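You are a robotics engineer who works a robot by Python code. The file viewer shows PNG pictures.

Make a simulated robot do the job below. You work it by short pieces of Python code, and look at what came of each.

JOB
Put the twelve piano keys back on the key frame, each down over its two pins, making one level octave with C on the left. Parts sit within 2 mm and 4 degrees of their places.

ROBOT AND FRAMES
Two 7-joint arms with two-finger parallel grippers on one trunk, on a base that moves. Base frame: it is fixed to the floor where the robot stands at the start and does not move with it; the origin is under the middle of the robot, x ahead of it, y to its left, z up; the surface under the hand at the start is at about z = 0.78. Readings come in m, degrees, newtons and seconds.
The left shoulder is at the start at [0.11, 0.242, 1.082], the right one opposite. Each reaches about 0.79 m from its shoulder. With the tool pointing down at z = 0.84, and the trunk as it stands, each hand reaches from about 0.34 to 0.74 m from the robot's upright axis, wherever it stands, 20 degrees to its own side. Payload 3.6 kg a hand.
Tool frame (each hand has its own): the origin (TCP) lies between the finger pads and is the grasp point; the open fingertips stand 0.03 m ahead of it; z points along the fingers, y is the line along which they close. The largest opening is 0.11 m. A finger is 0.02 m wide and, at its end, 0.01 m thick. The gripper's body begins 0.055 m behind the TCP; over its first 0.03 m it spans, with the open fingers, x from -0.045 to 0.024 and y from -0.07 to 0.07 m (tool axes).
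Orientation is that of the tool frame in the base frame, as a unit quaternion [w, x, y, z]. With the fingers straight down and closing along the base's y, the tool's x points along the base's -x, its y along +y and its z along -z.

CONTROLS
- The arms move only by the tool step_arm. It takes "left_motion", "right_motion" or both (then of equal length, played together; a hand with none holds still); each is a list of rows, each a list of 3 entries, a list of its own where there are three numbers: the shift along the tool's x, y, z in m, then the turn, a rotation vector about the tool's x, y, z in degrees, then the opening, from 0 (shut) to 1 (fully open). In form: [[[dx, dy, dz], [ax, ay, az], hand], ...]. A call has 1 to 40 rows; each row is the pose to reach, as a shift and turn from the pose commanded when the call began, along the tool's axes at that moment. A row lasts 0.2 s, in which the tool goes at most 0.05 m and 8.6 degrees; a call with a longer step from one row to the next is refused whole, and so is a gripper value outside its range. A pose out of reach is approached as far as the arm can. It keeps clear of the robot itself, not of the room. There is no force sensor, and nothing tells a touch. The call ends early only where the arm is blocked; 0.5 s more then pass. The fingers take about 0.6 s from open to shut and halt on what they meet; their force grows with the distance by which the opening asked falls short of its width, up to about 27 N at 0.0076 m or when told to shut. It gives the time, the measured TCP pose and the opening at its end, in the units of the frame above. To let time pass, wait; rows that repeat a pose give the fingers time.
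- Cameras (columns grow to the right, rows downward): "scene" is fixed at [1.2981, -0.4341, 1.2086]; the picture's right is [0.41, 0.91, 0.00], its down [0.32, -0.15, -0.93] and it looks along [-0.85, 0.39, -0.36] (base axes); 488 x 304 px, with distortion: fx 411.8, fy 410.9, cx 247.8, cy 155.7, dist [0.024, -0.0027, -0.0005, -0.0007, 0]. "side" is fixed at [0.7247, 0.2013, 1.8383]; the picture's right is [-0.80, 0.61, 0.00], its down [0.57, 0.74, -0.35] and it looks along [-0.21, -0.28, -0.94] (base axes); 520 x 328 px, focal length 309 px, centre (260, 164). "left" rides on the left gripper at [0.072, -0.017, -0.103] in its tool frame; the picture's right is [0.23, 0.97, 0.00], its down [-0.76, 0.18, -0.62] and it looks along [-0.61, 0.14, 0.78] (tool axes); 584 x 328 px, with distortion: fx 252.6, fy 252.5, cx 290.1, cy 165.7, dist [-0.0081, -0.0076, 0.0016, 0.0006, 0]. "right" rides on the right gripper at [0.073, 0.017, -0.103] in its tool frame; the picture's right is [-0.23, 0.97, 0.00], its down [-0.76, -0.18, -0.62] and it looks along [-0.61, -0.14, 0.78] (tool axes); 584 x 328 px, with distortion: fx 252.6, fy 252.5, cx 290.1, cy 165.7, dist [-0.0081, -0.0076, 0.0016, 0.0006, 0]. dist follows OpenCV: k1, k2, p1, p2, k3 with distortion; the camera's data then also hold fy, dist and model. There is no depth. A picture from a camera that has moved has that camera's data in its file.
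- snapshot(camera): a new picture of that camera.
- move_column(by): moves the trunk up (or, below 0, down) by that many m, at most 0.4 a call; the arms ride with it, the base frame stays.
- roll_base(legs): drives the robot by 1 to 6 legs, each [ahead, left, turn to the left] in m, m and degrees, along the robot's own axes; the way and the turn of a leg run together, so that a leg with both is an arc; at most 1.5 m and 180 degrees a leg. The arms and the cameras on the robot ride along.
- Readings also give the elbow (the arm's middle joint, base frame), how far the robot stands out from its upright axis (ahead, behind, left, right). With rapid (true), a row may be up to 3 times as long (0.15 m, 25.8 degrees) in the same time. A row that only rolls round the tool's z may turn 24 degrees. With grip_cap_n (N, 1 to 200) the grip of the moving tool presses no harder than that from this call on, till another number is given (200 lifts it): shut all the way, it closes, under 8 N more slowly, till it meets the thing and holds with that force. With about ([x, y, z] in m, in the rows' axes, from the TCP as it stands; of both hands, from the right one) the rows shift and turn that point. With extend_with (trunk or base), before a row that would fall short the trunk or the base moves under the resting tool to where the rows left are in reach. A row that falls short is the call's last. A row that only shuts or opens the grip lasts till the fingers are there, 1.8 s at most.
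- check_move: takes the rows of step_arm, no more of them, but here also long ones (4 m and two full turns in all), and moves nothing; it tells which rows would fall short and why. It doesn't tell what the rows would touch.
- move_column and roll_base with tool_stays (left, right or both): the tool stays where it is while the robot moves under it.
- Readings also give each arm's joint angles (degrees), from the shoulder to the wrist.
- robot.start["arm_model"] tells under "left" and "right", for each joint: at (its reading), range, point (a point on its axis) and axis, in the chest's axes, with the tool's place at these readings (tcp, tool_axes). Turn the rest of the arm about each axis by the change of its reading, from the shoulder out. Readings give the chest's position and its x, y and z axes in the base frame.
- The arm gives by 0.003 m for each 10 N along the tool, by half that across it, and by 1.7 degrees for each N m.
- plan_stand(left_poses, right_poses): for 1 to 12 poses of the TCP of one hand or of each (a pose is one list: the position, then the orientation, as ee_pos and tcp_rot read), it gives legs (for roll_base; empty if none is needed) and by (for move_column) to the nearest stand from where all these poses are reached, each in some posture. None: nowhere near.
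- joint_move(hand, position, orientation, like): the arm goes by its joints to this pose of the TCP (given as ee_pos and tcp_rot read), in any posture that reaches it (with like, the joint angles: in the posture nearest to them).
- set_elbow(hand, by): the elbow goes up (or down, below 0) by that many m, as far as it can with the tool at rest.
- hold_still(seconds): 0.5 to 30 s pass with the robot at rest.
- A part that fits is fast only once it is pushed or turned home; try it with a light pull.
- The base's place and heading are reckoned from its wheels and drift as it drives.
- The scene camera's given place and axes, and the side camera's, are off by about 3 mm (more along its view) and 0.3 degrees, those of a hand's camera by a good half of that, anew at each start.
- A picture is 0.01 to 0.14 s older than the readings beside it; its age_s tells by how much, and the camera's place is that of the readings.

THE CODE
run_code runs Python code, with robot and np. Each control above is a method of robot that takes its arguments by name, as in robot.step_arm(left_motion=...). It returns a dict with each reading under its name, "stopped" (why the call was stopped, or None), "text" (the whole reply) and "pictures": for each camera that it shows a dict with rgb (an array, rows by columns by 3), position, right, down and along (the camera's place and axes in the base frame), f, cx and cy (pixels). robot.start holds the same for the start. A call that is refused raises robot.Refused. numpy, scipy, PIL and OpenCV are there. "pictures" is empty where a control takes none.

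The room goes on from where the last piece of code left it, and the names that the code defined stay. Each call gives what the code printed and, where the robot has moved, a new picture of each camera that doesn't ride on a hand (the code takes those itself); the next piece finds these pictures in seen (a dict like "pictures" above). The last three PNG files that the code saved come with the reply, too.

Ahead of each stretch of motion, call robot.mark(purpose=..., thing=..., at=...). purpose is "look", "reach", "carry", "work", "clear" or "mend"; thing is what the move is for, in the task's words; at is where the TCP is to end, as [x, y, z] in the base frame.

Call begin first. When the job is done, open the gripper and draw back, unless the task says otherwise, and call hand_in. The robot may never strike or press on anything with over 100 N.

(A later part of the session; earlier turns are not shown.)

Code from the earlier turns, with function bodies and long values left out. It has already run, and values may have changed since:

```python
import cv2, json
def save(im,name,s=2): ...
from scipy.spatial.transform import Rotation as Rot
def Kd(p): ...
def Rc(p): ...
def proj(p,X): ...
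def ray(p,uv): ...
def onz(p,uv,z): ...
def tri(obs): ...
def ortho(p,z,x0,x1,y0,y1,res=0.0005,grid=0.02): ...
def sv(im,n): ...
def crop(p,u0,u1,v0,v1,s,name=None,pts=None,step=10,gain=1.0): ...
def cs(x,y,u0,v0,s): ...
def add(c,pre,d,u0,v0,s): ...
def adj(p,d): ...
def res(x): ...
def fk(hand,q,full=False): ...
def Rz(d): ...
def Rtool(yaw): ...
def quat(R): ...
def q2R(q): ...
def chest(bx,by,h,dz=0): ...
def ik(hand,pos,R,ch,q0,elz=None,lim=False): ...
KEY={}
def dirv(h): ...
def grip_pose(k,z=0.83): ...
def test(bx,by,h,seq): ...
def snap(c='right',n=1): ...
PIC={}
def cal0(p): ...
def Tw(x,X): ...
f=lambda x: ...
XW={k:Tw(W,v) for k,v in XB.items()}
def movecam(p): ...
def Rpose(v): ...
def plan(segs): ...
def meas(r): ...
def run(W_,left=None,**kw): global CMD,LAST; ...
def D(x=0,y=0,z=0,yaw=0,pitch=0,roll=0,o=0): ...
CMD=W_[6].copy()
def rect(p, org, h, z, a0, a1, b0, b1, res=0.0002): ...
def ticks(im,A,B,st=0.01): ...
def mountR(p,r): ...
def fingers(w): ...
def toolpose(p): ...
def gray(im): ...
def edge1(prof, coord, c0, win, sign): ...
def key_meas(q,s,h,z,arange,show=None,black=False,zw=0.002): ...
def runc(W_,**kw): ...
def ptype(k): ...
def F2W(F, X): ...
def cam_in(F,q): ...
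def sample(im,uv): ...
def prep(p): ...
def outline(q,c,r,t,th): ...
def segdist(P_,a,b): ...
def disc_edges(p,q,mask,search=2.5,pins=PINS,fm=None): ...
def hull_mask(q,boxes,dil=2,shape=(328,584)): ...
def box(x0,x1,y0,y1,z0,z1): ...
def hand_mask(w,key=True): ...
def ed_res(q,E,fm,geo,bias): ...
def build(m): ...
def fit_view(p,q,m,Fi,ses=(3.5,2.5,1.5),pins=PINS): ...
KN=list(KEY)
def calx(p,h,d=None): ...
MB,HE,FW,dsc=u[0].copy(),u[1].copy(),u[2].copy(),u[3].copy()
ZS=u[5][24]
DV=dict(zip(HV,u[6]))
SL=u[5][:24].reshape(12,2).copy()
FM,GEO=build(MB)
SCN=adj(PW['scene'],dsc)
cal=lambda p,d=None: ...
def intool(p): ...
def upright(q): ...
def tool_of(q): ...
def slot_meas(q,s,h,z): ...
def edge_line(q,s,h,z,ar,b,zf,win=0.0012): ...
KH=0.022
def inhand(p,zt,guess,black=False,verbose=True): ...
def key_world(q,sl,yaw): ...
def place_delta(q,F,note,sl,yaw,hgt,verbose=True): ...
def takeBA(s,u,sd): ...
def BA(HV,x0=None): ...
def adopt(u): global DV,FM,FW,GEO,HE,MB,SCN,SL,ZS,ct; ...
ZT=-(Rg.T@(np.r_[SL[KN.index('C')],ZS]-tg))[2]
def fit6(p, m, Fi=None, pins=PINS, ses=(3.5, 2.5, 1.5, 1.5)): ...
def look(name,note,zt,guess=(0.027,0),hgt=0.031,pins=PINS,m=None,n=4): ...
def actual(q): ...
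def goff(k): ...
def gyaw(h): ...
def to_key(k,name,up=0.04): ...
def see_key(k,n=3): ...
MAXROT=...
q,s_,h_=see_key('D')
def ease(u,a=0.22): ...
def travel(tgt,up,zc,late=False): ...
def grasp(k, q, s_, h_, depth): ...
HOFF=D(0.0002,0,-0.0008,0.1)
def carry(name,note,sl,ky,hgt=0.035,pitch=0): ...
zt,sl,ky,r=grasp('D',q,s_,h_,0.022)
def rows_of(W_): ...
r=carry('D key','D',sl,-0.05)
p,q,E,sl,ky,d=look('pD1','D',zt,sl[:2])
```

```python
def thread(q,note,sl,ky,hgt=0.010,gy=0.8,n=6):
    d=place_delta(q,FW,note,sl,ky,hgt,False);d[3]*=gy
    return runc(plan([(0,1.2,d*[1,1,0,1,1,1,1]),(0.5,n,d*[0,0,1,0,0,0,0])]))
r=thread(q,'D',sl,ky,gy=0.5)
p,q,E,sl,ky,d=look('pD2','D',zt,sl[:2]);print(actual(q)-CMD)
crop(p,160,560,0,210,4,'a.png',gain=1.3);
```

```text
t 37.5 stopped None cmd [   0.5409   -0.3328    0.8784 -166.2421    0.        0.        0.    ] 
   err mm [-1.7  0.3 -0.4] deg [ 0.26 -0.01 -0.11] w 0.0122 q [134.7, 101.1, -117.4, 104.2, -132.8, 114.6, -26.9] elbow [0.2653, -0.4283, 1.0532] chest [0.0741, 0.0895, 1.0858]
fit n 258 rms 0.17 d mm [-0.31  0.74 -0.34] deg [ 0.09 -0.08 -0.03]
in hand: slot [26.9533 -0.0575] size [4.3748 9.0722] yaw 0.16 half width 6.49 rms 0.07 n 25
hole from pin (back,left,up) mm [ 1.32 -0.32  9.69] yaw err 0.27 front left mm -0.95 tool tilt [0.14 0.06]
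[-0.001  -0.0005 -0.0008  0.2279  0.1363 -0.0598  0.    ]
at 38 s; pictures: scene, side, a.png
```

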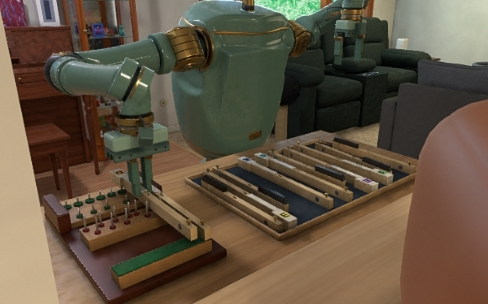

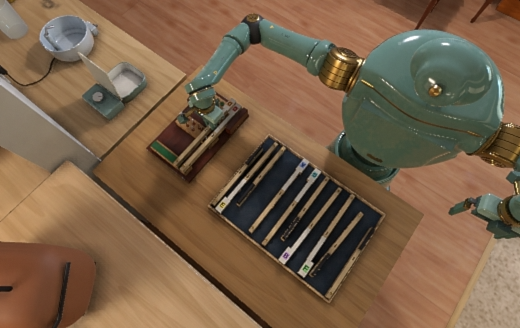

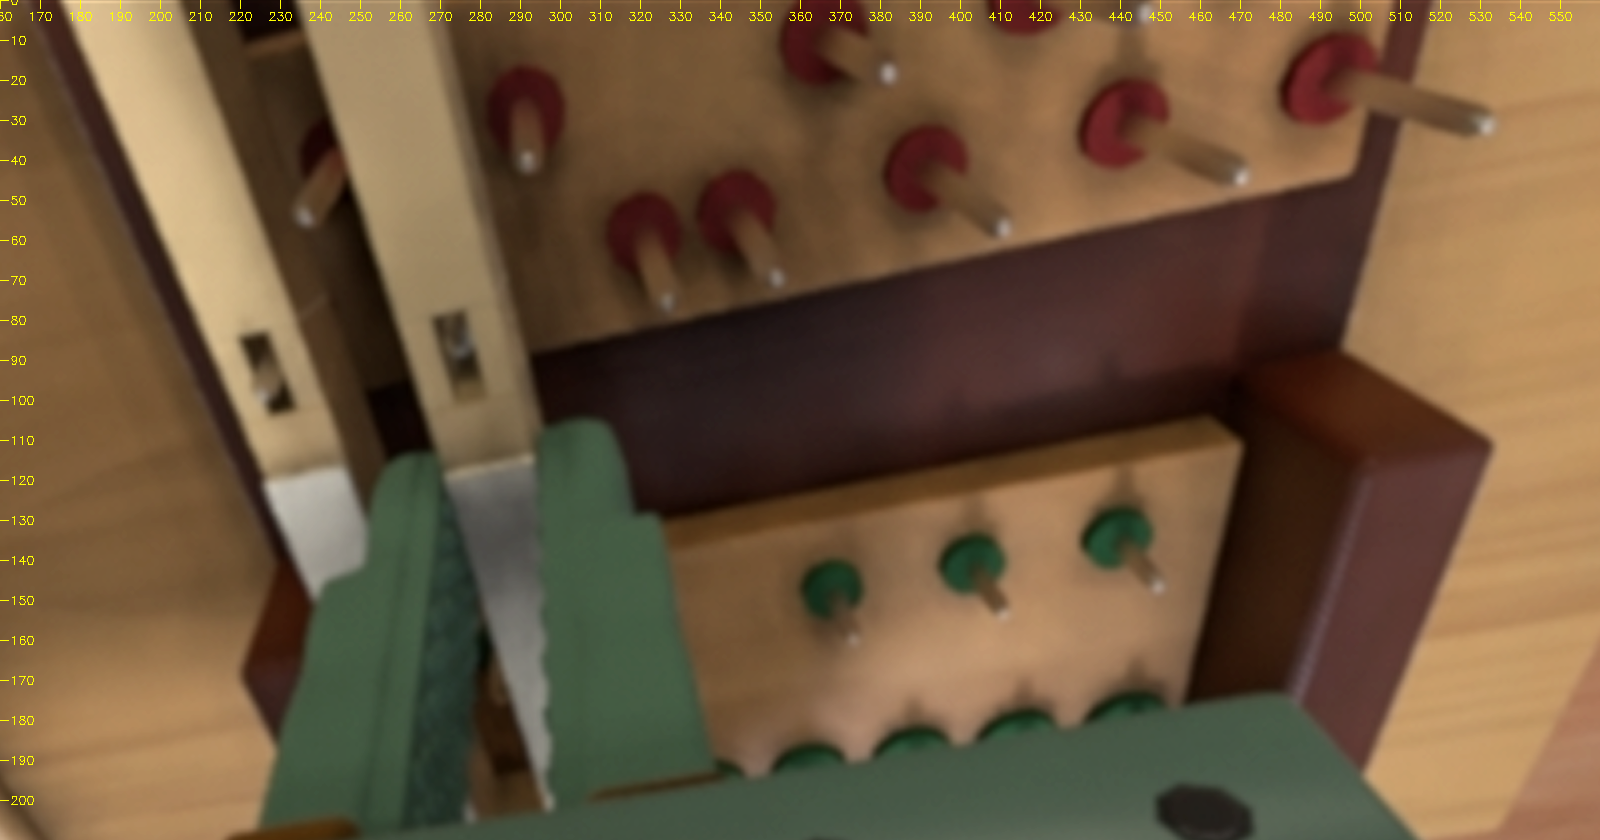

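```python
_slot0=slot_meas
def slot_meas(q,s,h,z,coarse=True):
    s=np.array(s[:2],float)
    if coarse:
        im,A,B=rect(q,s,h,z,-0.013,0.013,-0.006,0.006,0.0001);G=gray(im)
        Gs=cv2.blur(G,(35,110))-cv2.blur(G,(90,110));i,j=np.unravel_index(np.argmin(Gs[70:-70,35:-35]),Gs[70:-70,35:-35].shape)
        s=s+(A[i+70]*dirv(h)+B[j+35]*dirv(h+90))[:2]
    for it in range(3):
        im,A,B=rect(q,s,h,z,-0.013,0.013,-0.0045,0.0045,0.0001);G=gray(im)
        pb=G[np.abs(A-0.001)<0.004].mean(0);pa=G[:,np.abs(B)<0.0013].mean(1)
        b1,_=edge1(pb,B,0.002,0.0012,1);b0,_=edge1(pb,B,-0.002,0.0012,-1)
        a1,_=edge1(pa,A,0.0059,0.002 if it==0 else 0.001,1);a0,_=edge1(pa,A,a1-0.0118,0.0008,-1)
        ac=(a0+a1)/2 if abs(a1-a0-0.0118)<0.0005 else a1-0.0059
        s=s+(ac*dirv(h)+(b0+b1)/2*dirv(h+90))[:2]
    return s,(b1-b0,a1-a0)
for n in['gD','pD1','pD2']: sl,ky=inhand(PIC[n],zt,[0.0255,0])
d=place_delta(q,FW,'D',sl,ky,0)
def seat(q,note,sl,ky,hgt=-0.0003):
    d=place_delta(q,FW,note,sl,ky,hgt,False);d[3]*=0.8;d[:2]*=0.7
    return runc(plan([(0,1.2,d*[1,1,0,1,1,1,1]),(0.3,4,d*[0,0,1,0,0,0,0])]))
r=seat(q,'D',sl,ky)
p,q,E,sl,ky,d=look('pD3','D',zt,sl[:2]);print(actual(q)-CMD)
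crop(p,160,560,0,210,4,'a.png',gain=1.3);
crop(snap('scene',4),90,230,150,260,10,'b.png',gain=1.3);
```

```text
in hand: slot [25.5918 -0.0127] size [ 4.3384 11.7908] yaw 0.22 half width 6.48 rms 0.04 n 25
in hand: slot [25.4103 -0.0472] size [ 4.1254 11.9242] yaw 0.15 half width 6.46 rms 0.06 n 25
in hand: slot [25.4618 -0.0604] size [ 4.3461 12.0291] yaw 0.16 half width 6.49 rms 0.06 n 25
hole from pin (back,left,up) mm [-0.17 -0.32  9.69] yaw err 0.27 front left mm -0.95 tool tilt [0.14 0.06]
t 38.8 stopped None cmd [   0.541    -0.3324    0.8684 -166.4579    0.        0.        0.    ] 
   err mm [ 0.6 -1.1  0.5] deg [ 0.01  0.1  -0.13] w 0.0122 q [134.3, 100.9, -119.0, 103.9, -131.7, 111.8, -24.9] elbow [0.2671, -0.4299, 1.0521] chest [0.074, 0.0892, 1.0859]
fit n 238 rms 0.20 d mm [-0.29  0.95 -0.35] deg [ 0.05 -0.03  0.07]
in hand: slot [25.5038 -0.1123] size [ 4.5365 11.8433] yaw 0.15 half width 6.53 rms 0.06 n 25
hole from pin (back,left,up) mm [ 0.51 -0.34 -0.4 ] yaw err -0.22 front left mm 0.18 tool tilt [0.05 0.02]
[-0.0004 -0.0004 -0.0009 -0.0403  0.0529 -0.0184  0.    ]
at 39 s; pictures: scene, side, a.png, b.png
```

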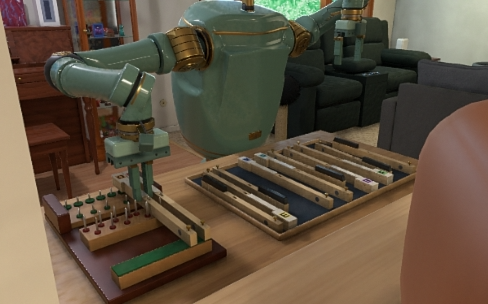

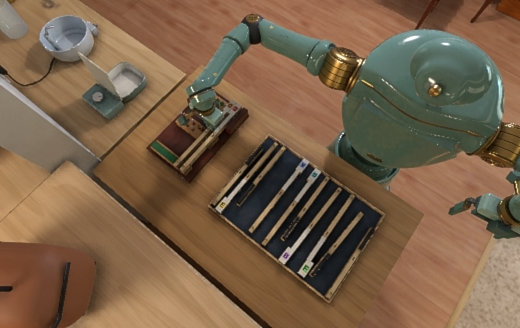

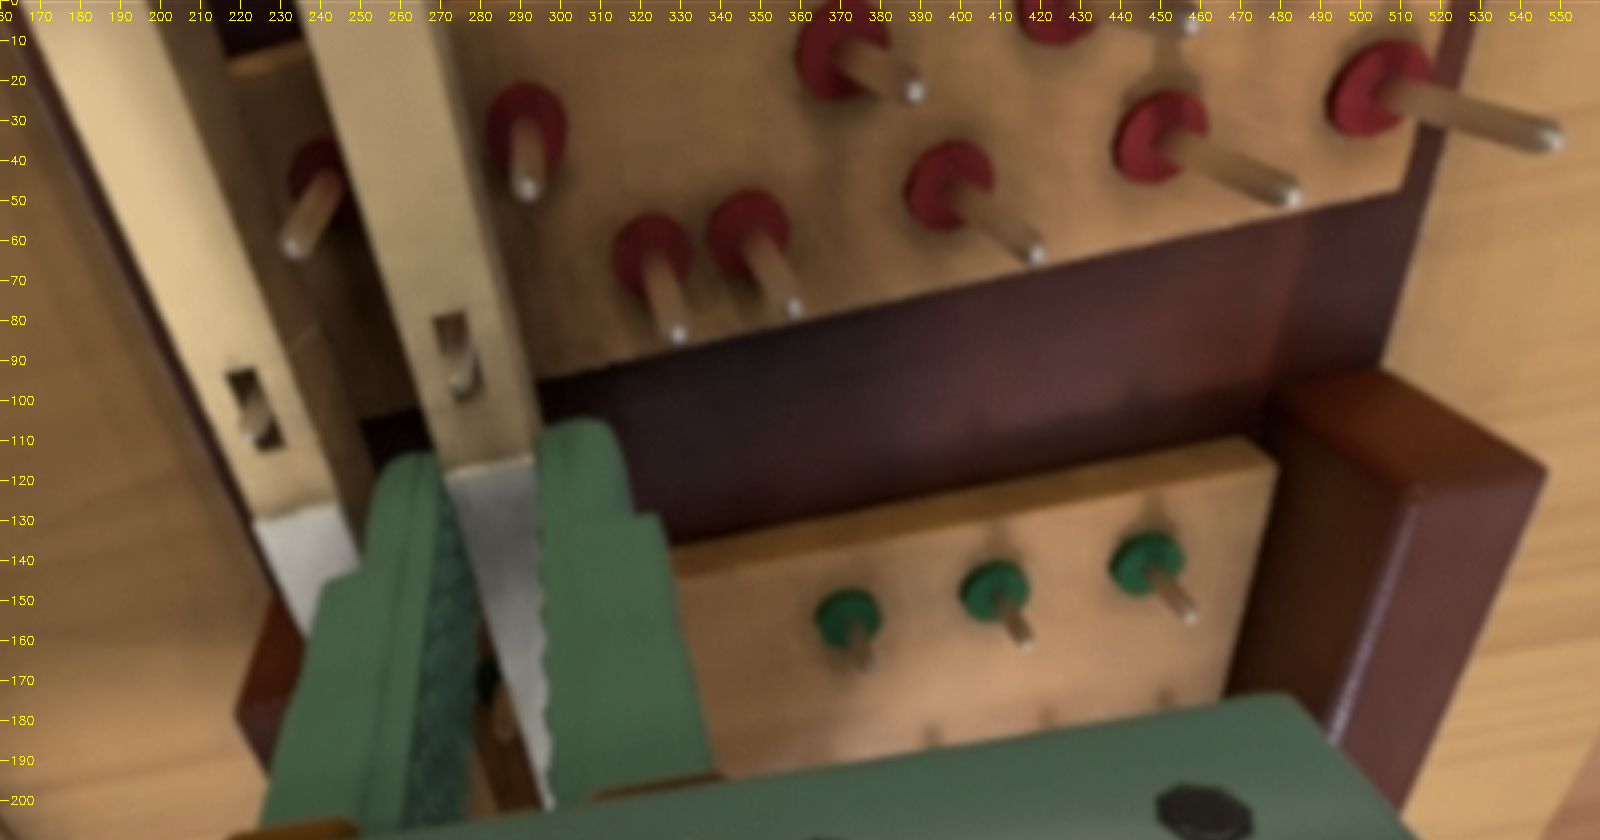

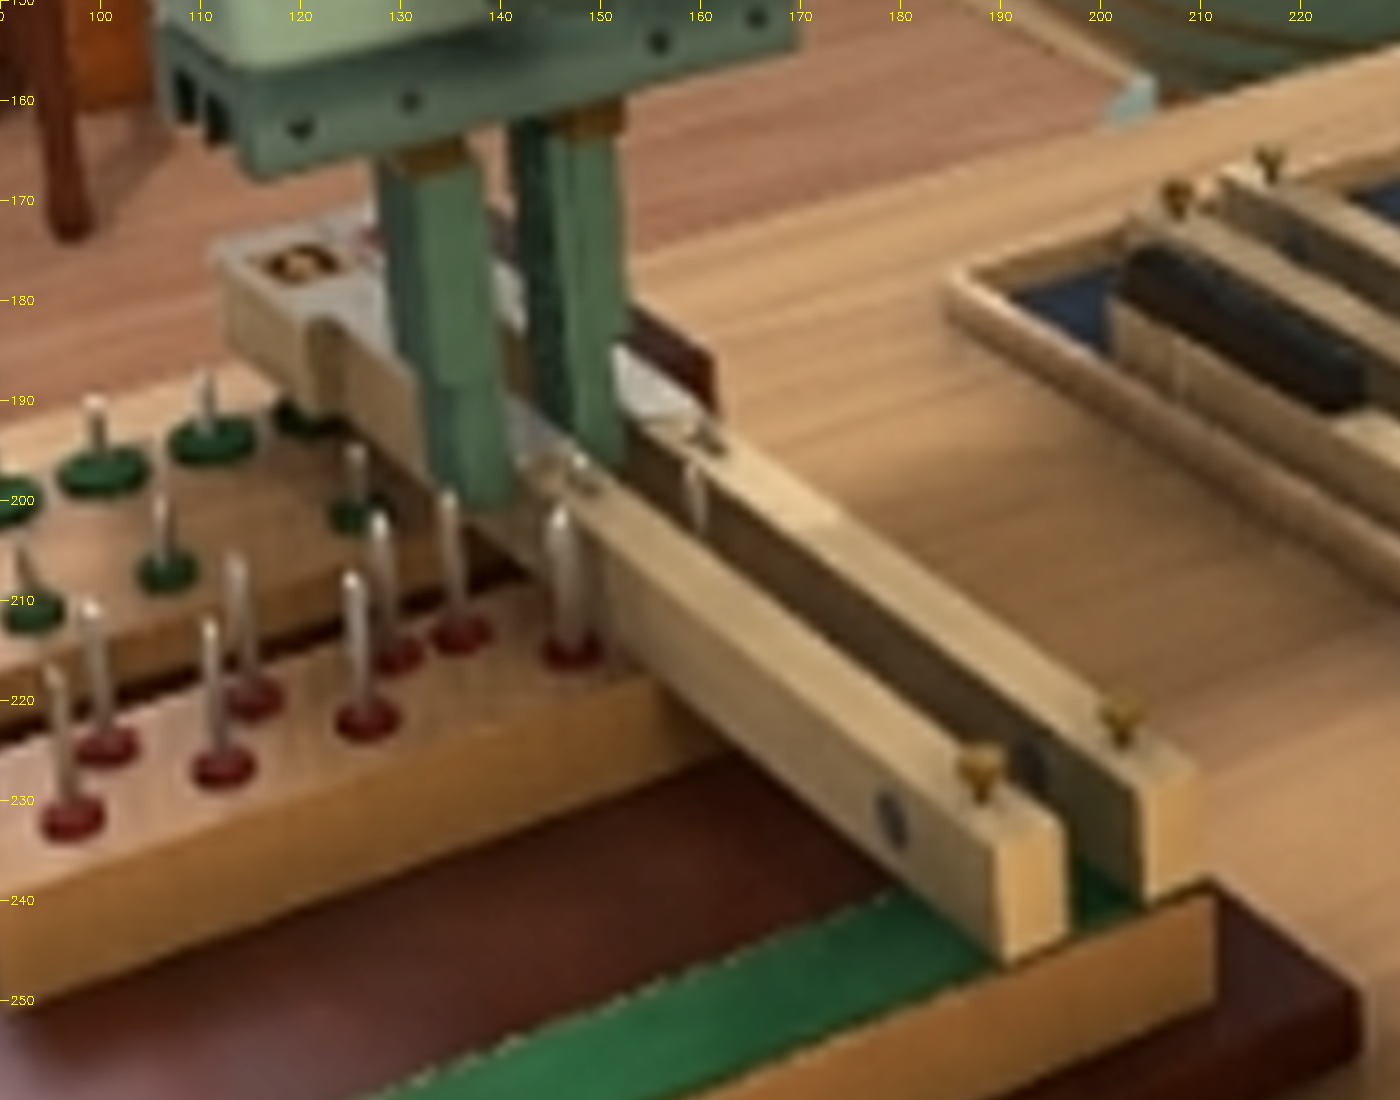

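```python
def release(name,note,o=0.017):
    robot.mark(purpose='clear',thing=name,at=[float(CMD[0]),float(CMD[1]),float(CMD[2]+0.04)])
    w=CMD.copy();w[6]=o
    r=run(w);PIC['r'+note]=p=snap(n=3);return p
p=release('D key','D')
q,E=fit6(p,hand_mask(0.017));qf=cam_in(FW,q)
for n in 'CD':
    s1,sz=slot_meas(qf,FM['b'+n][:2],0,KH,False);print(n,(s1-FM['b'+n][:2])*1e3,np.array(sz)*1e3)
r=to_key('E','E key')
q,s_,h_=see_key('E')
```

```text
t 39.4 stopped None cmd [   0.541    -0.3324    0.8684 -166.4579    0.        0.        0.017 ] 
   err mm [-0.4 -0.2 -0.7] deg [ 0.01  0.1  -0.13] w 0.017 q [134.3, 100.8, -119.1, 103.9, -131.6, 111.7, -24.7] elbow [0.2666, -0.4256, 1.0502] chest [0.0741, 0.0895, 1.0858]
fit n 244 rms 0.21 d mm [ 1.09  0.27 -1.  ] deg [ 0.1  -0.07  0.04]
C [0.1901 0.2939] [ 4.2149 11.5363]
D [ 0.6091 -0.399 ] [ 4.5303 11.6734]
t 46.2 stopped None cmd [ 0.5723 -0.1055  0.866  13.0787  0.      0.      0.02  ] 
   err mm [-1.2  0.8  0.2] deg [ 0.01  0.23 -0.03] w 0.0204 q [118.8, 67.0, -113.9, 108.7, -116.0, 93.8, -160.1] elbow [0.4071, -0.3384, 1.1129] chest [0.0726, 0.089, 1.0924]
slot [ 0.5495 -0.1116] size 3.99 x 11.64 stick width 13.27 centre off -0.02 h 193.09 rms 0.05 n 19
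vs earlier [ 1.5 -0.5] 0.01
at 46 s; pictures: scene, side, a.png
```

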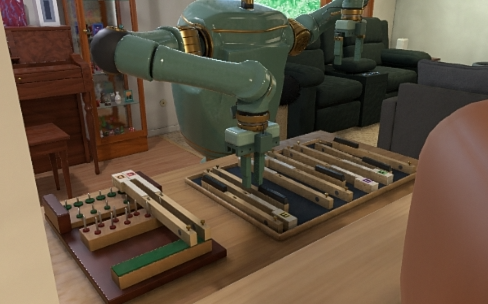

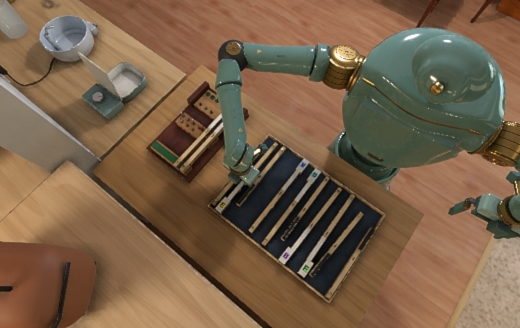

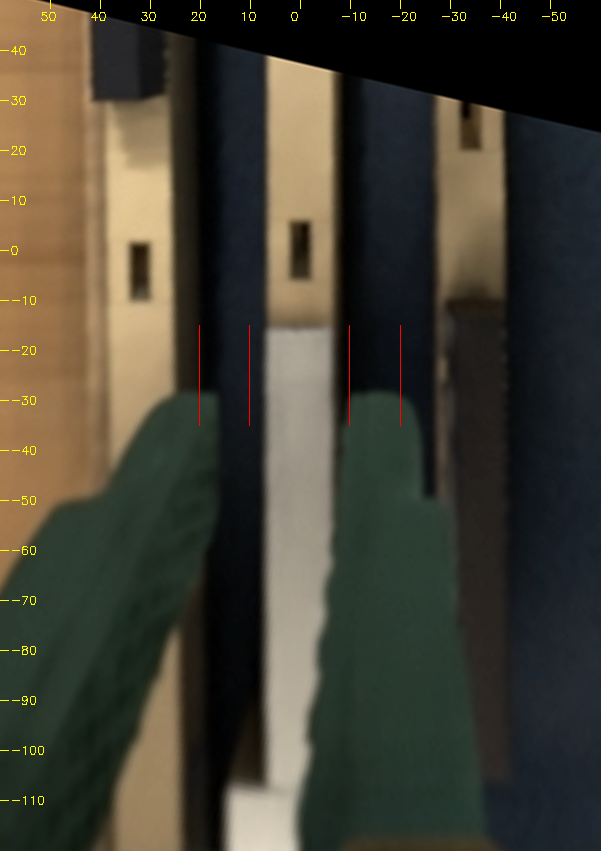

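```python
HOFF=D(-0.0005,0,-0.0007,0.05)
zt,sl,ky,r=grasp('E',q,s_,h_,0.022)
assert 0.0105<r['right_width']<0.0135 and abs(sl[1])<0.001
r=carry('E key','E',sl,ky*0.7)
p,q,E,sl,ky,d=look('pE1','E',zt,sl[:2]);print(actual(q)-CMD)
crop(p,120,520,0,210,4,'a.png',pts=[e[2] for e in E],gain=1.3);
```

```text
t 48.1 stopped None cmd [ 0.5723 -0.106   0.8291 13.1307  0.      0.      0.    ] 
   err mm [-2.4 -1.1 -0.5] deg [-0.03  0.23 -0.03] w 0.0117 q [113.6, 66.5, -114.3, 107.7, -116.9, 88.1, -157.6] elbow [0.4108, -0.3358, 1.1009] chest [0.0726, 0.0889, 1.0924]
z cmd/cam/read 0.829056869330574 0.8289938977802302 0.8286 zt -0.021756724132146132 width 0.0117
in hand: slot [24.9195 -0.2706] size [ 4.1458 11.6237] yaw -0.15 half width 6.44 rms 0.05 n 24
t 55.0 stopped None cmd [   0.5477   -0.3592    0.9032 -166.0733    0.        0.        0.    ] 
   err mm [-1.2  1.5  0.6] deg [-0.03  0.01  0.11] w 0.0118 q [124.3, 100.1, -104.1, 99.0, -132.1, 117.8, -33.5] elbow [0.2672, -0.4302, 1.0633] chest [0.0748, 0.0898, 1.0858]
fit n 289 rms 0.19 d mm [ 0.41  0.38 -0.11] deg [-0.05 -0.06  0.13]
in hand: slot [24.8243 -0.244 ] size [ 4.113  11.7841] yaw -0.01 half width 6.40 rms 0.06 n 25
hole from pin (back,left,up) mm [-0.01  0.89 34.84] yaw err 0.03 front left mm 0.83 tool tilt [ 0.06 -0.03]
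[-0.0007  0.0009 -0.0009 -0.0192  0.0597  0.031   0.    ]
at 55 s; pictures: scene, side, a.png
```

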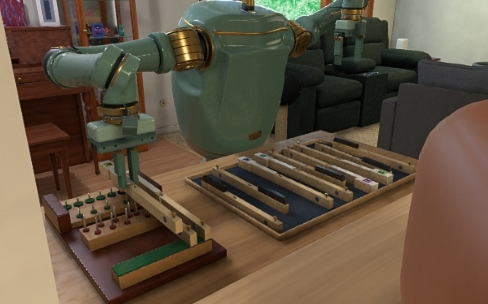

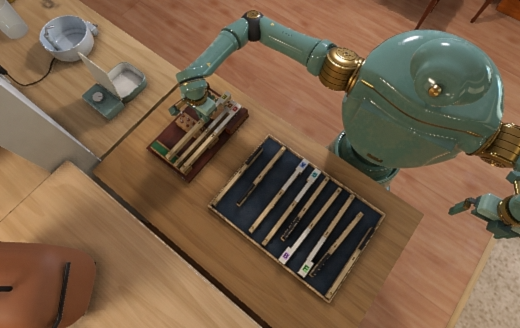

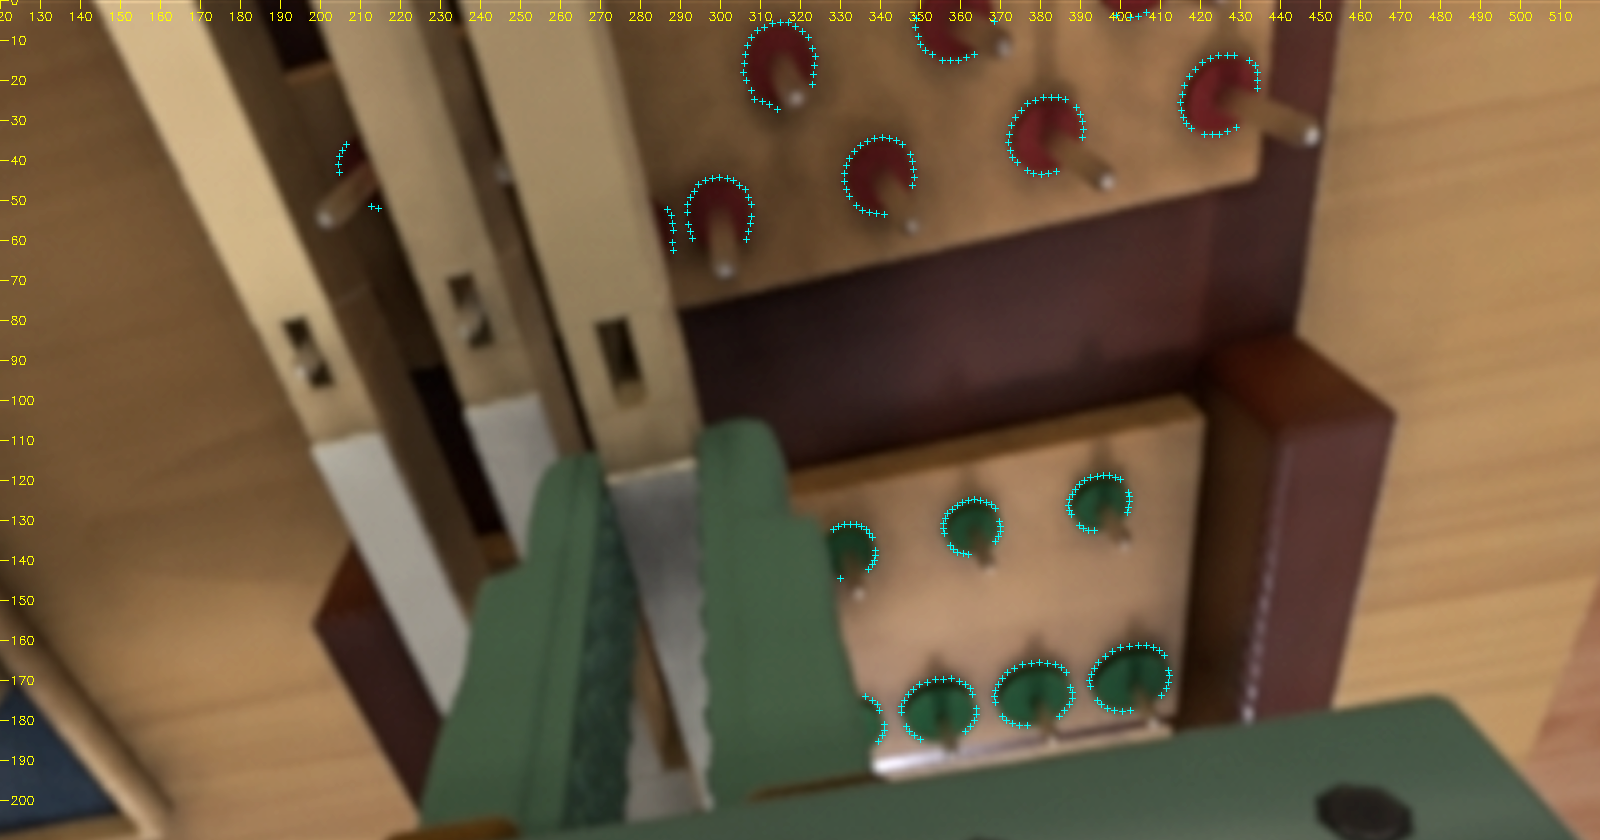

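```python
def errs(q,note,sl,ky):
    hole,hd,t,R=key_world(q,sl,ky);e=Rz(-FW[3])@(hole-F2W(FW,FM['b'+note]));return e,hd-FW[3]
def finish(note,q,sl,ky,zt,**kw):
    sl0=sl.copy()
    thread(q,note,sl,ky,gy=0.6)
    p,q,E,sl,ky,d=look('p'+note+'2',note,zt,sl[:2],**kw);print(actual(q)-CMD)
    e,ye=errs(q,note,sl,ky)
    if np.abs(sl-sl0).max()>0.0005 or np.abs(e[:2]).max()>0.001 or abs(e[2]-0.01)>0.002 or abs(ye)>0.7:
        print('CHECK');return p,q,sl,ky,False
    seat(q,note,sl,ky)
    p,q,E,sl,ky,d=look('p'+note+'3',note,zt,sl[:2],**kw);print(actual(q)-CMD)
    return p,q,sl,ky,np.abs(sl-sl0).max()<0.0005
p,q,sl,ky,ok=finish('E',q,sl,ky,zt);print(ok)
crop(p,120,520,0,210,4,'a.png',gain=1.3);
crop(snap('scene',4),70,230,150,270,9,'b.png',gain=1.3);
```

```text
t 56.5 stopped None cmd [   0.5479   -0.36      0.8783 -166.0889    0.        0.        0.    ] 
   err mm [-1.6 -0.6  0.4] deg [0.1  0.14 0.21] w 0.0118 q [123.2, 100.4, -107.3, 98.8, -129.2, 111.4, -30.7] elbow [0.2653, -0.4284, 1.0646] chest [0.0748, 0.0902, 1.0858]
fit n 232 rms 0.17 d mm [ 0.41 -0.62  0.16] deg [-0.03 -0.09  0.02]
in hand: slot [24.8617 -0.2574] size [ 4.219  11.7818] yaw -0.04 half width 6.47 rms 0.07 n 25
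hole from pin (back,left,up) mm [-0.24 -0.45 11.38] yaw err 0.14 front left mm -0.77 tool tilt [ 0.18 -0.14]
[-0.0009  0.0002  0.0004  0.1384  0.1769  0.1433  0.    ]
t 57.8 stopped None cmd [   0.548    -0.3597    0.8667 -166.1993    0.        0.        0.    ] 
   err mm [-0.2  0.3  1.3] deg [ 0.09  0.23 -0.03] w 0.0118 q [122.6, 100.4, -109.0, 98.8, -128.0, 108.2, -28.7] elbow [0.2659, -0.4313, 1.0622] chest [0.0747, 0.0899, 1.0858]
fit n 215 rms 0.18 d mm [-0.18 -0.3  -0.58] deg [ 0.05 -0.07 -0.  ]
in hand: slot [24.9216 -0.2625] size [ 4.4604 11.6457] yaw -0.03 half width 6.47 rms 0.06 n 25
hole from pin (back,left,up) mm [ 0.35 -0.39  0.13] yaw err -0.04 front left mm -0.31 tool tilt [ 0.25 -0.04]
[-0.0006  0.0001  0.0008  0.0639  0.2483  0.0364  0.    ]
True
at 58 s; pictures: scene, side, a.png, b.png
```

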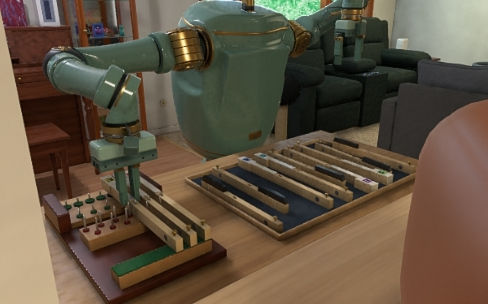

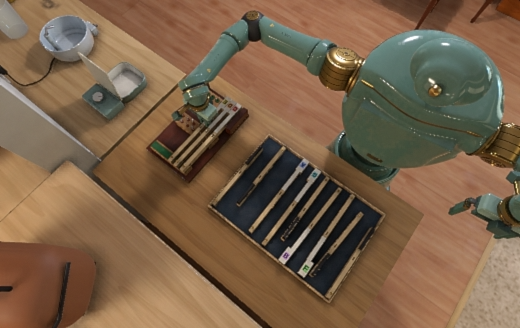

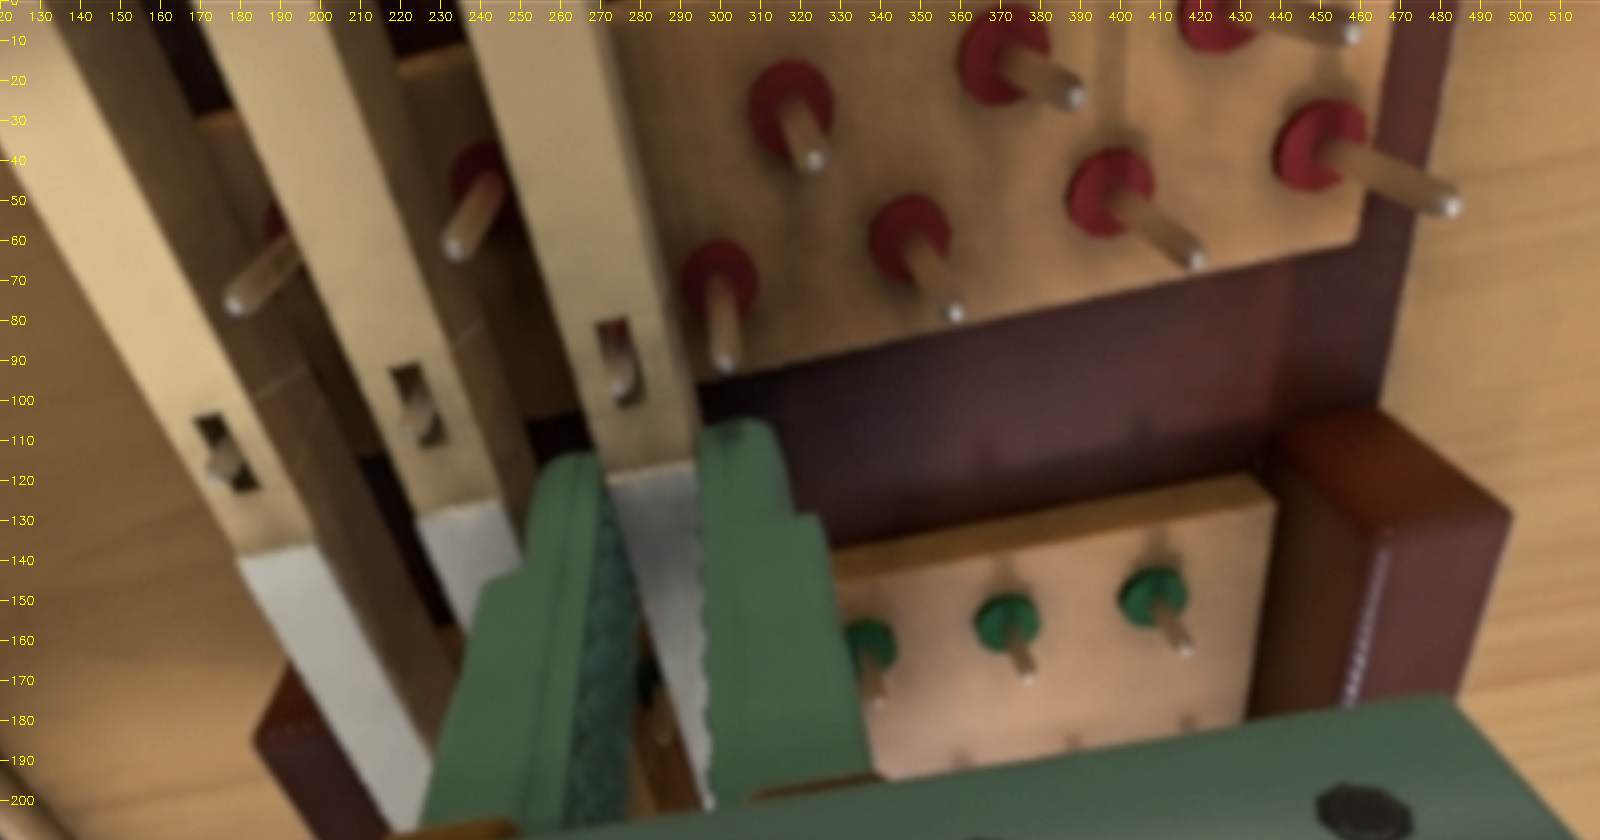

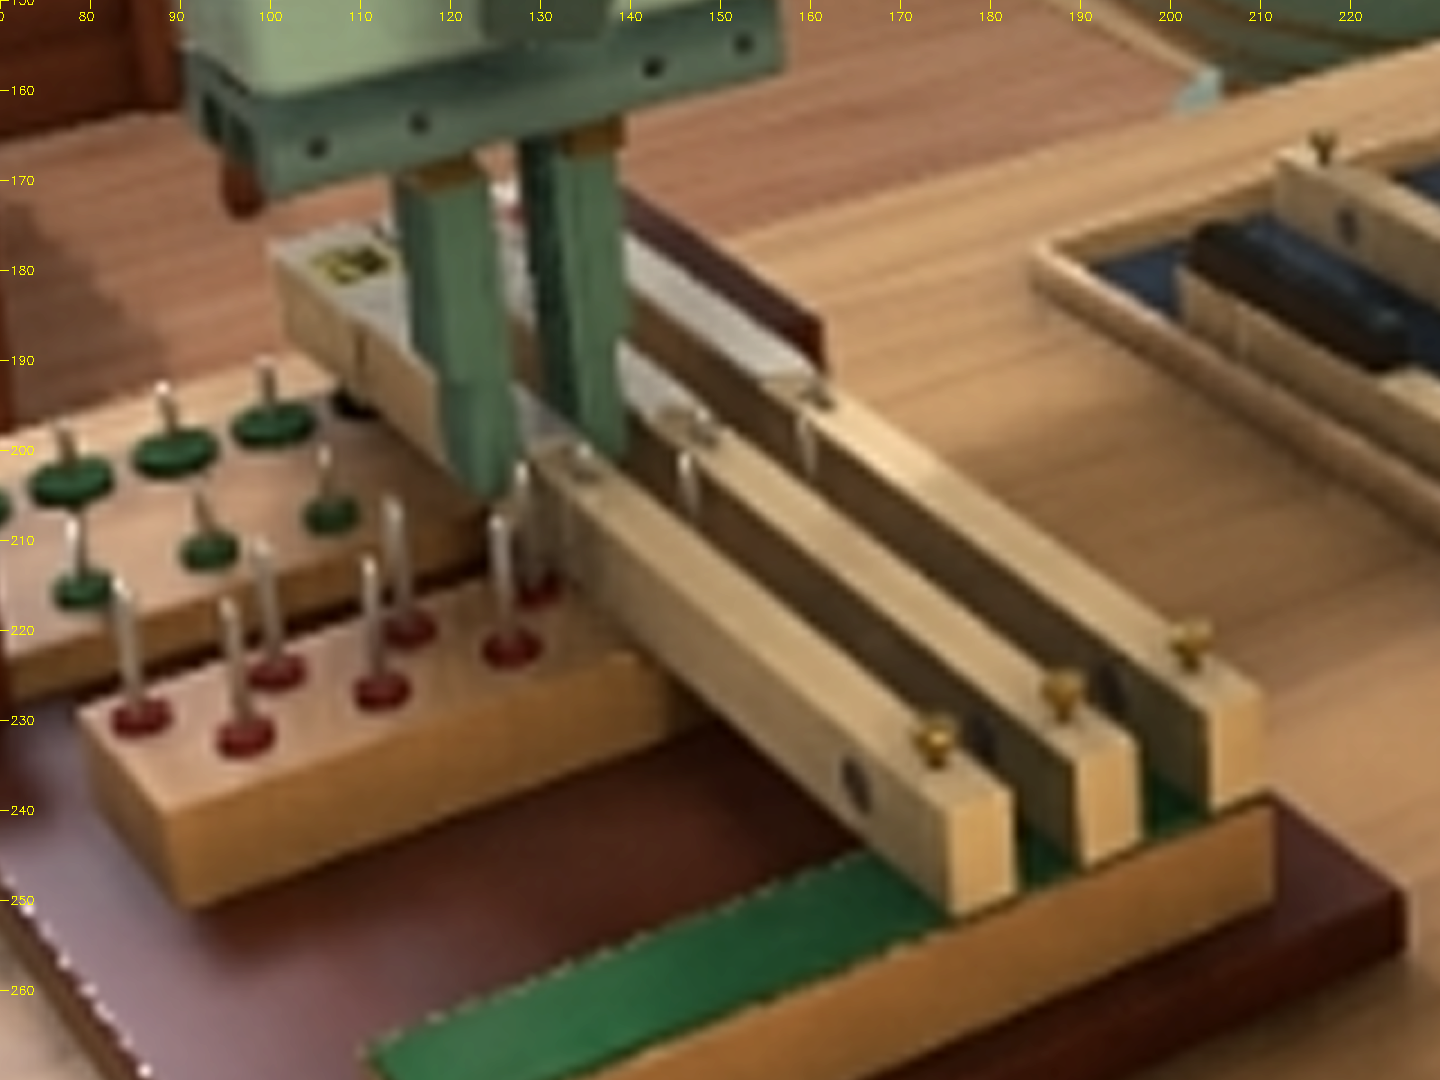

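```python
R_,t_=tool_of(q);ps=snap('scene',8)
fp=np.array([[x,s*(0.0059+t),z] for s in(1,) for (x,t,z) in [(0.01,0,0.03),(0.01,0.01,0.03),(-0.01,0.01,0.03),(0.01,0.01,0.009)]])
kp=np.array([[a,FM['bE'][1]-0.00635,z] for a in(-0.15,-0.1,-0.06,0,0.04,0.1,0.16) for z in(0,0.022)])
crop(ps,95,160,165,225,20,'a.png',gain=1.6,pts=np.r_[proj(SCN,fp@R_.T+t_),proj(SCN,F2W(FW,kp))],step=5)
print(t_,zt)
R1,t1=tool_of(cal(PIC['m1'],DV['m1'][:6]))
kp=np.array([[0.027+a,0.00635,-ZT+z] for a in(-0.08,-0.05,0,0.04) for z in(0,0.022)])
crop(PIC['sm1'],150,215,120,165,20,'b.png',gain=1.4,pts=proj(SCN,np.r_[fp,kp]@R1.T+t1),step=5);
```

```text
[ 0.5475 -0.3595  0.8675] -0.021756724132146132
at 58 s; pictures: a.png, b.png
```

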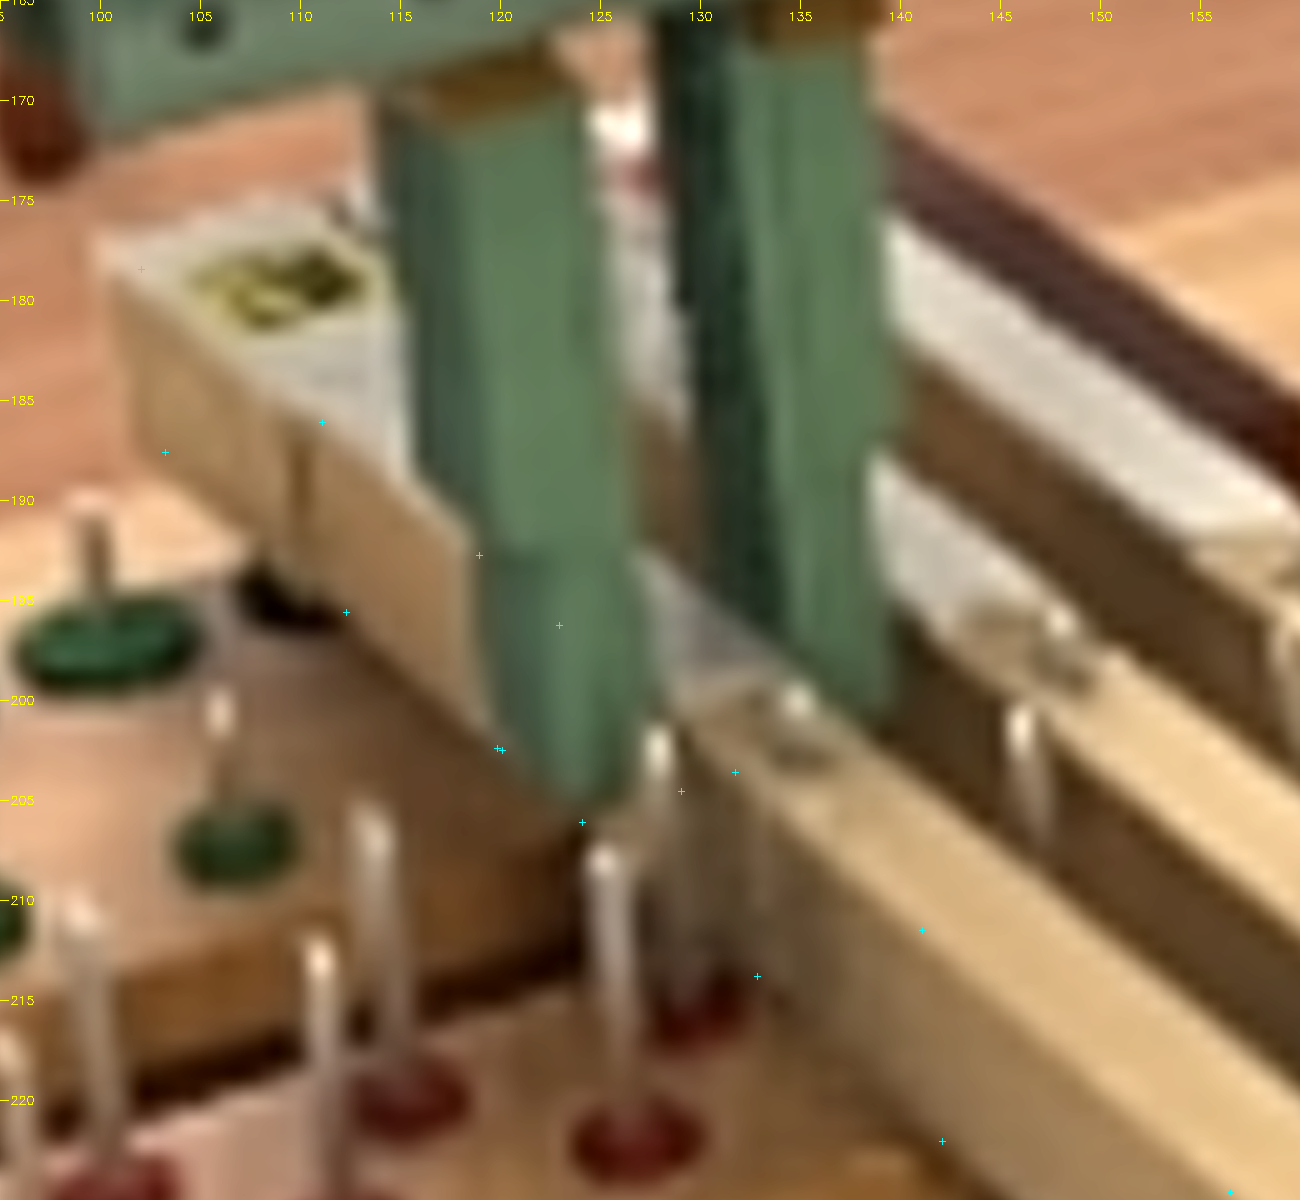

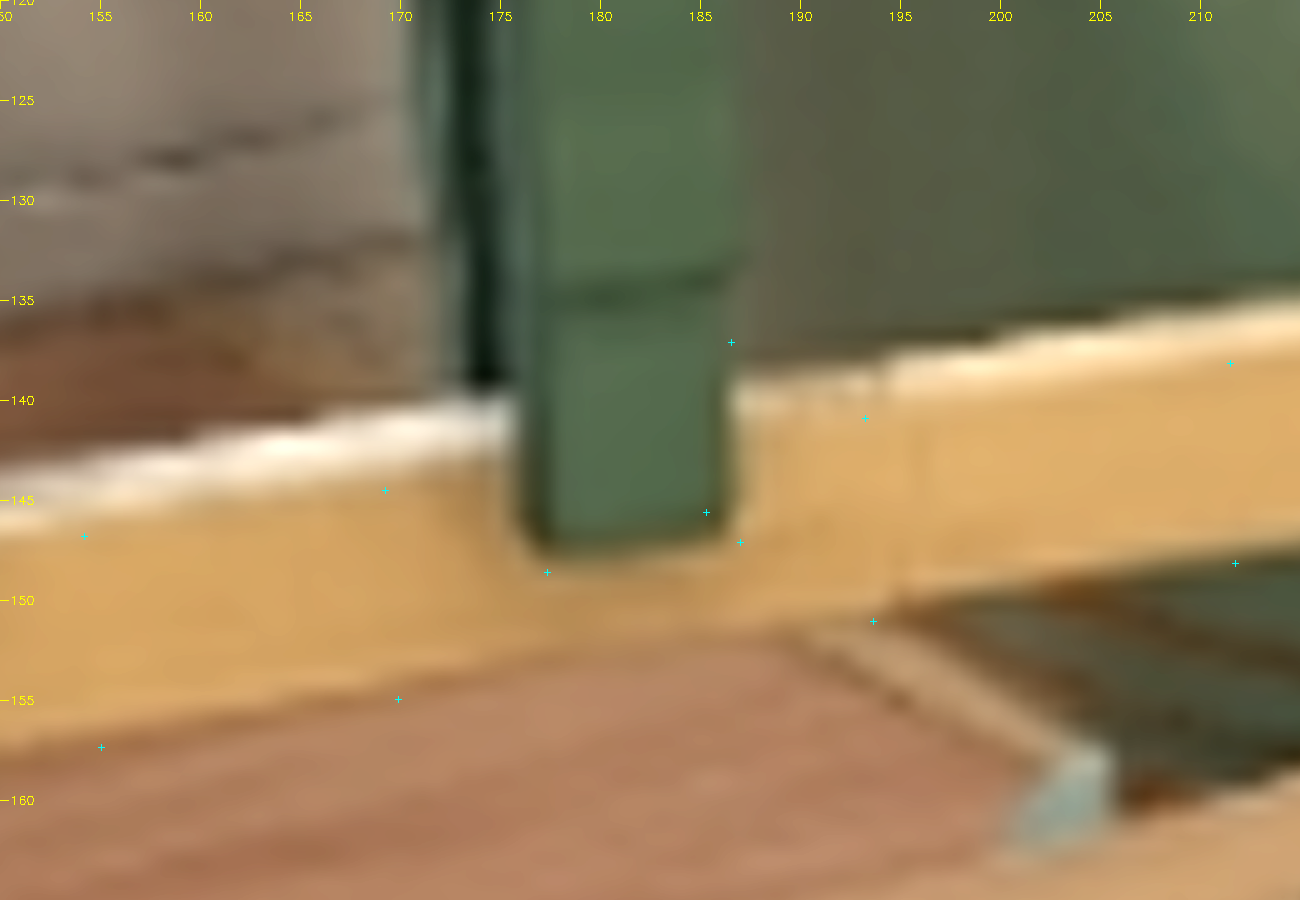

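```python
p=release('E key','E')
q,E=fit6(p,hand_mask(0.017));qf=cam_in(FW,q)
for n in 'CDE':
    s1,sz=slot_meas(qf,FM['b'+n][:2],0,KH,False);print(n,(s1-FM['b'+n][:2])*1e3,np.array(sz)*1e3)
r=to_key('F','F key')
q,s_,h_=see_key('F')
```

```text
t 58.3 stopped None cmd [   0.548    -0.3597    0.8667 -166.1993    0.        0.        0.017 ] 
   err mm [-1.4 -0.8  1.2] deg [-0.02  0.23 -0.03] w 0.017 q [122.6, 100.4, -109.0, 98.7, -127.9, 108.1, -28.9] elbow [0.2659, -0.4313, 1.0622] chest [0.0748, 0.0898, 1.0858]
fit n 207 rms 0.19 d mm [ 0.54 -0.98 -1.44] deg [0.05 0.01 0.02]
C [0.1443 0.3981] [ 4.1895 11.602 ]
D [0.5525 0.1336] [ 4.2161 11.6412]
E [ 0.231  -0.3585] [ 4.3449 11.6043]
t 65.1 stopped None cmd [ 0.4891  0.212   0.866  14.3164  0.      0.      0.02  ] 
   err mm [ 0.3  0.9 -1.2] deg [-0.07  0.13  0.1 ] w 0.02 q [111.2, 15.0, -104.1, 90.4, -111.0, 92.9, -127.3] elbow [0.483, -0.0715, 1.1146] chest [0.0745, 0.0887, 1.0888]
slot [0.4644 0.2058] size 4.07 x 11.57 stick width 13.85 centre off -0.35 h 193.61 rms 0.08 n 17
vs earlier [-0.4 -0.1] -0.71
at 65 s; pictures: scene, side, a.png
```

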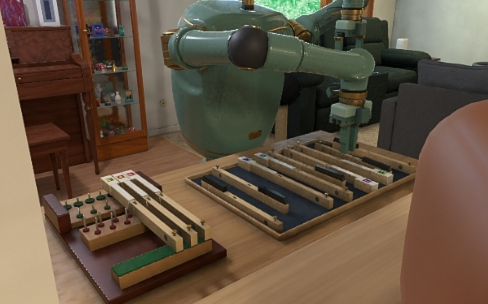

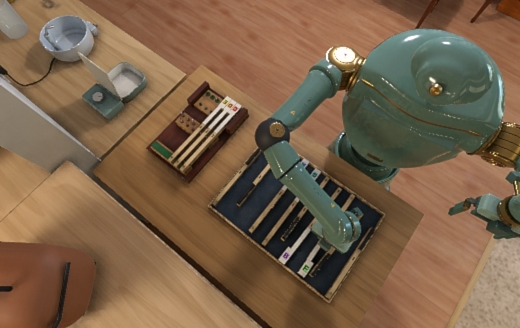

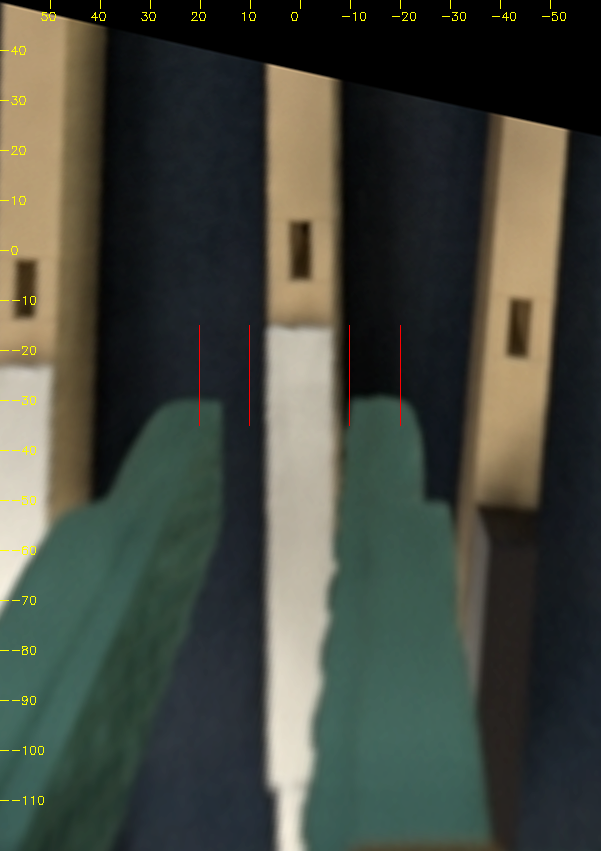

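```python
zt,sl,ky,r=grasp('F',q,s_,h_,0.0252)
assert 0.0100<r['right_width']<0.0135 and abs(sl[1])<0.001
t_=F2W(FW,FM['bF'])-dirv(FW[3])*0.025
robot.mark(purpose='carry',thing='F key',at=[float(t_[0]),float(t_[1]),0.879])
r=runc(plan([(0,3,D(z=0.02))]))
PIC['lF']=p=snap(n=3);sl1,ky1=inhand(p,zt,sl[:2])
a=crop(PIC['gF'],220,340,0,210,5,gain=1.4);b=crop(p,220,340,0,210,5,gain=1.4);sv(np.hstack([a,b]),'a.png')
```

```text
t 66.9 stopped None cmd [ 0.4877  0.2107  0.8326 13.6684  0.      0.      0.    ] 
   err mm [-0.8  0.7 -0.3] deg [-0.    0.13  0.1 ] w 0.0121 q [107.8, 14.7, -105.6, 90.2, -113.1, 89.8, -124.9] elbow [0.4821, -0.0672, 1.0963] chest [0.0745, 0.0886, 1.0888]
z cmd/cam/read 0.8326326755182927 0.8340478136006206 0.8323 zt -0.025866631468182577 width 0.0121
in hand: slot [23.9443 -0.0299] size [ 4.3046 11.838 ] yaw 0.07 half width 6.46 rms 0.04 n 25
t 67.9 stopped None cmd [ 0.4877  0.2107  0.8526 13.6684  0.      0.      0.    ] 
   err mm [-0.2  1.6  0.3] deg [-0.    0.11 -0.01] w 0.0121 q [110.0, 15.0, -104.8, 90.8, -111.8, 91.5, -125.7] elbow [0.4837, -0.0727, 1.1083] chest [0.0744, 0.0886, 1.0888]
in hand: slot [23.9286 -0.0433] size [ 4.1583 11.7114] yaw 0.07 half width 6.45 rms 0.04 n 24
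at 68 s; pictures: scene, side, a.png
```

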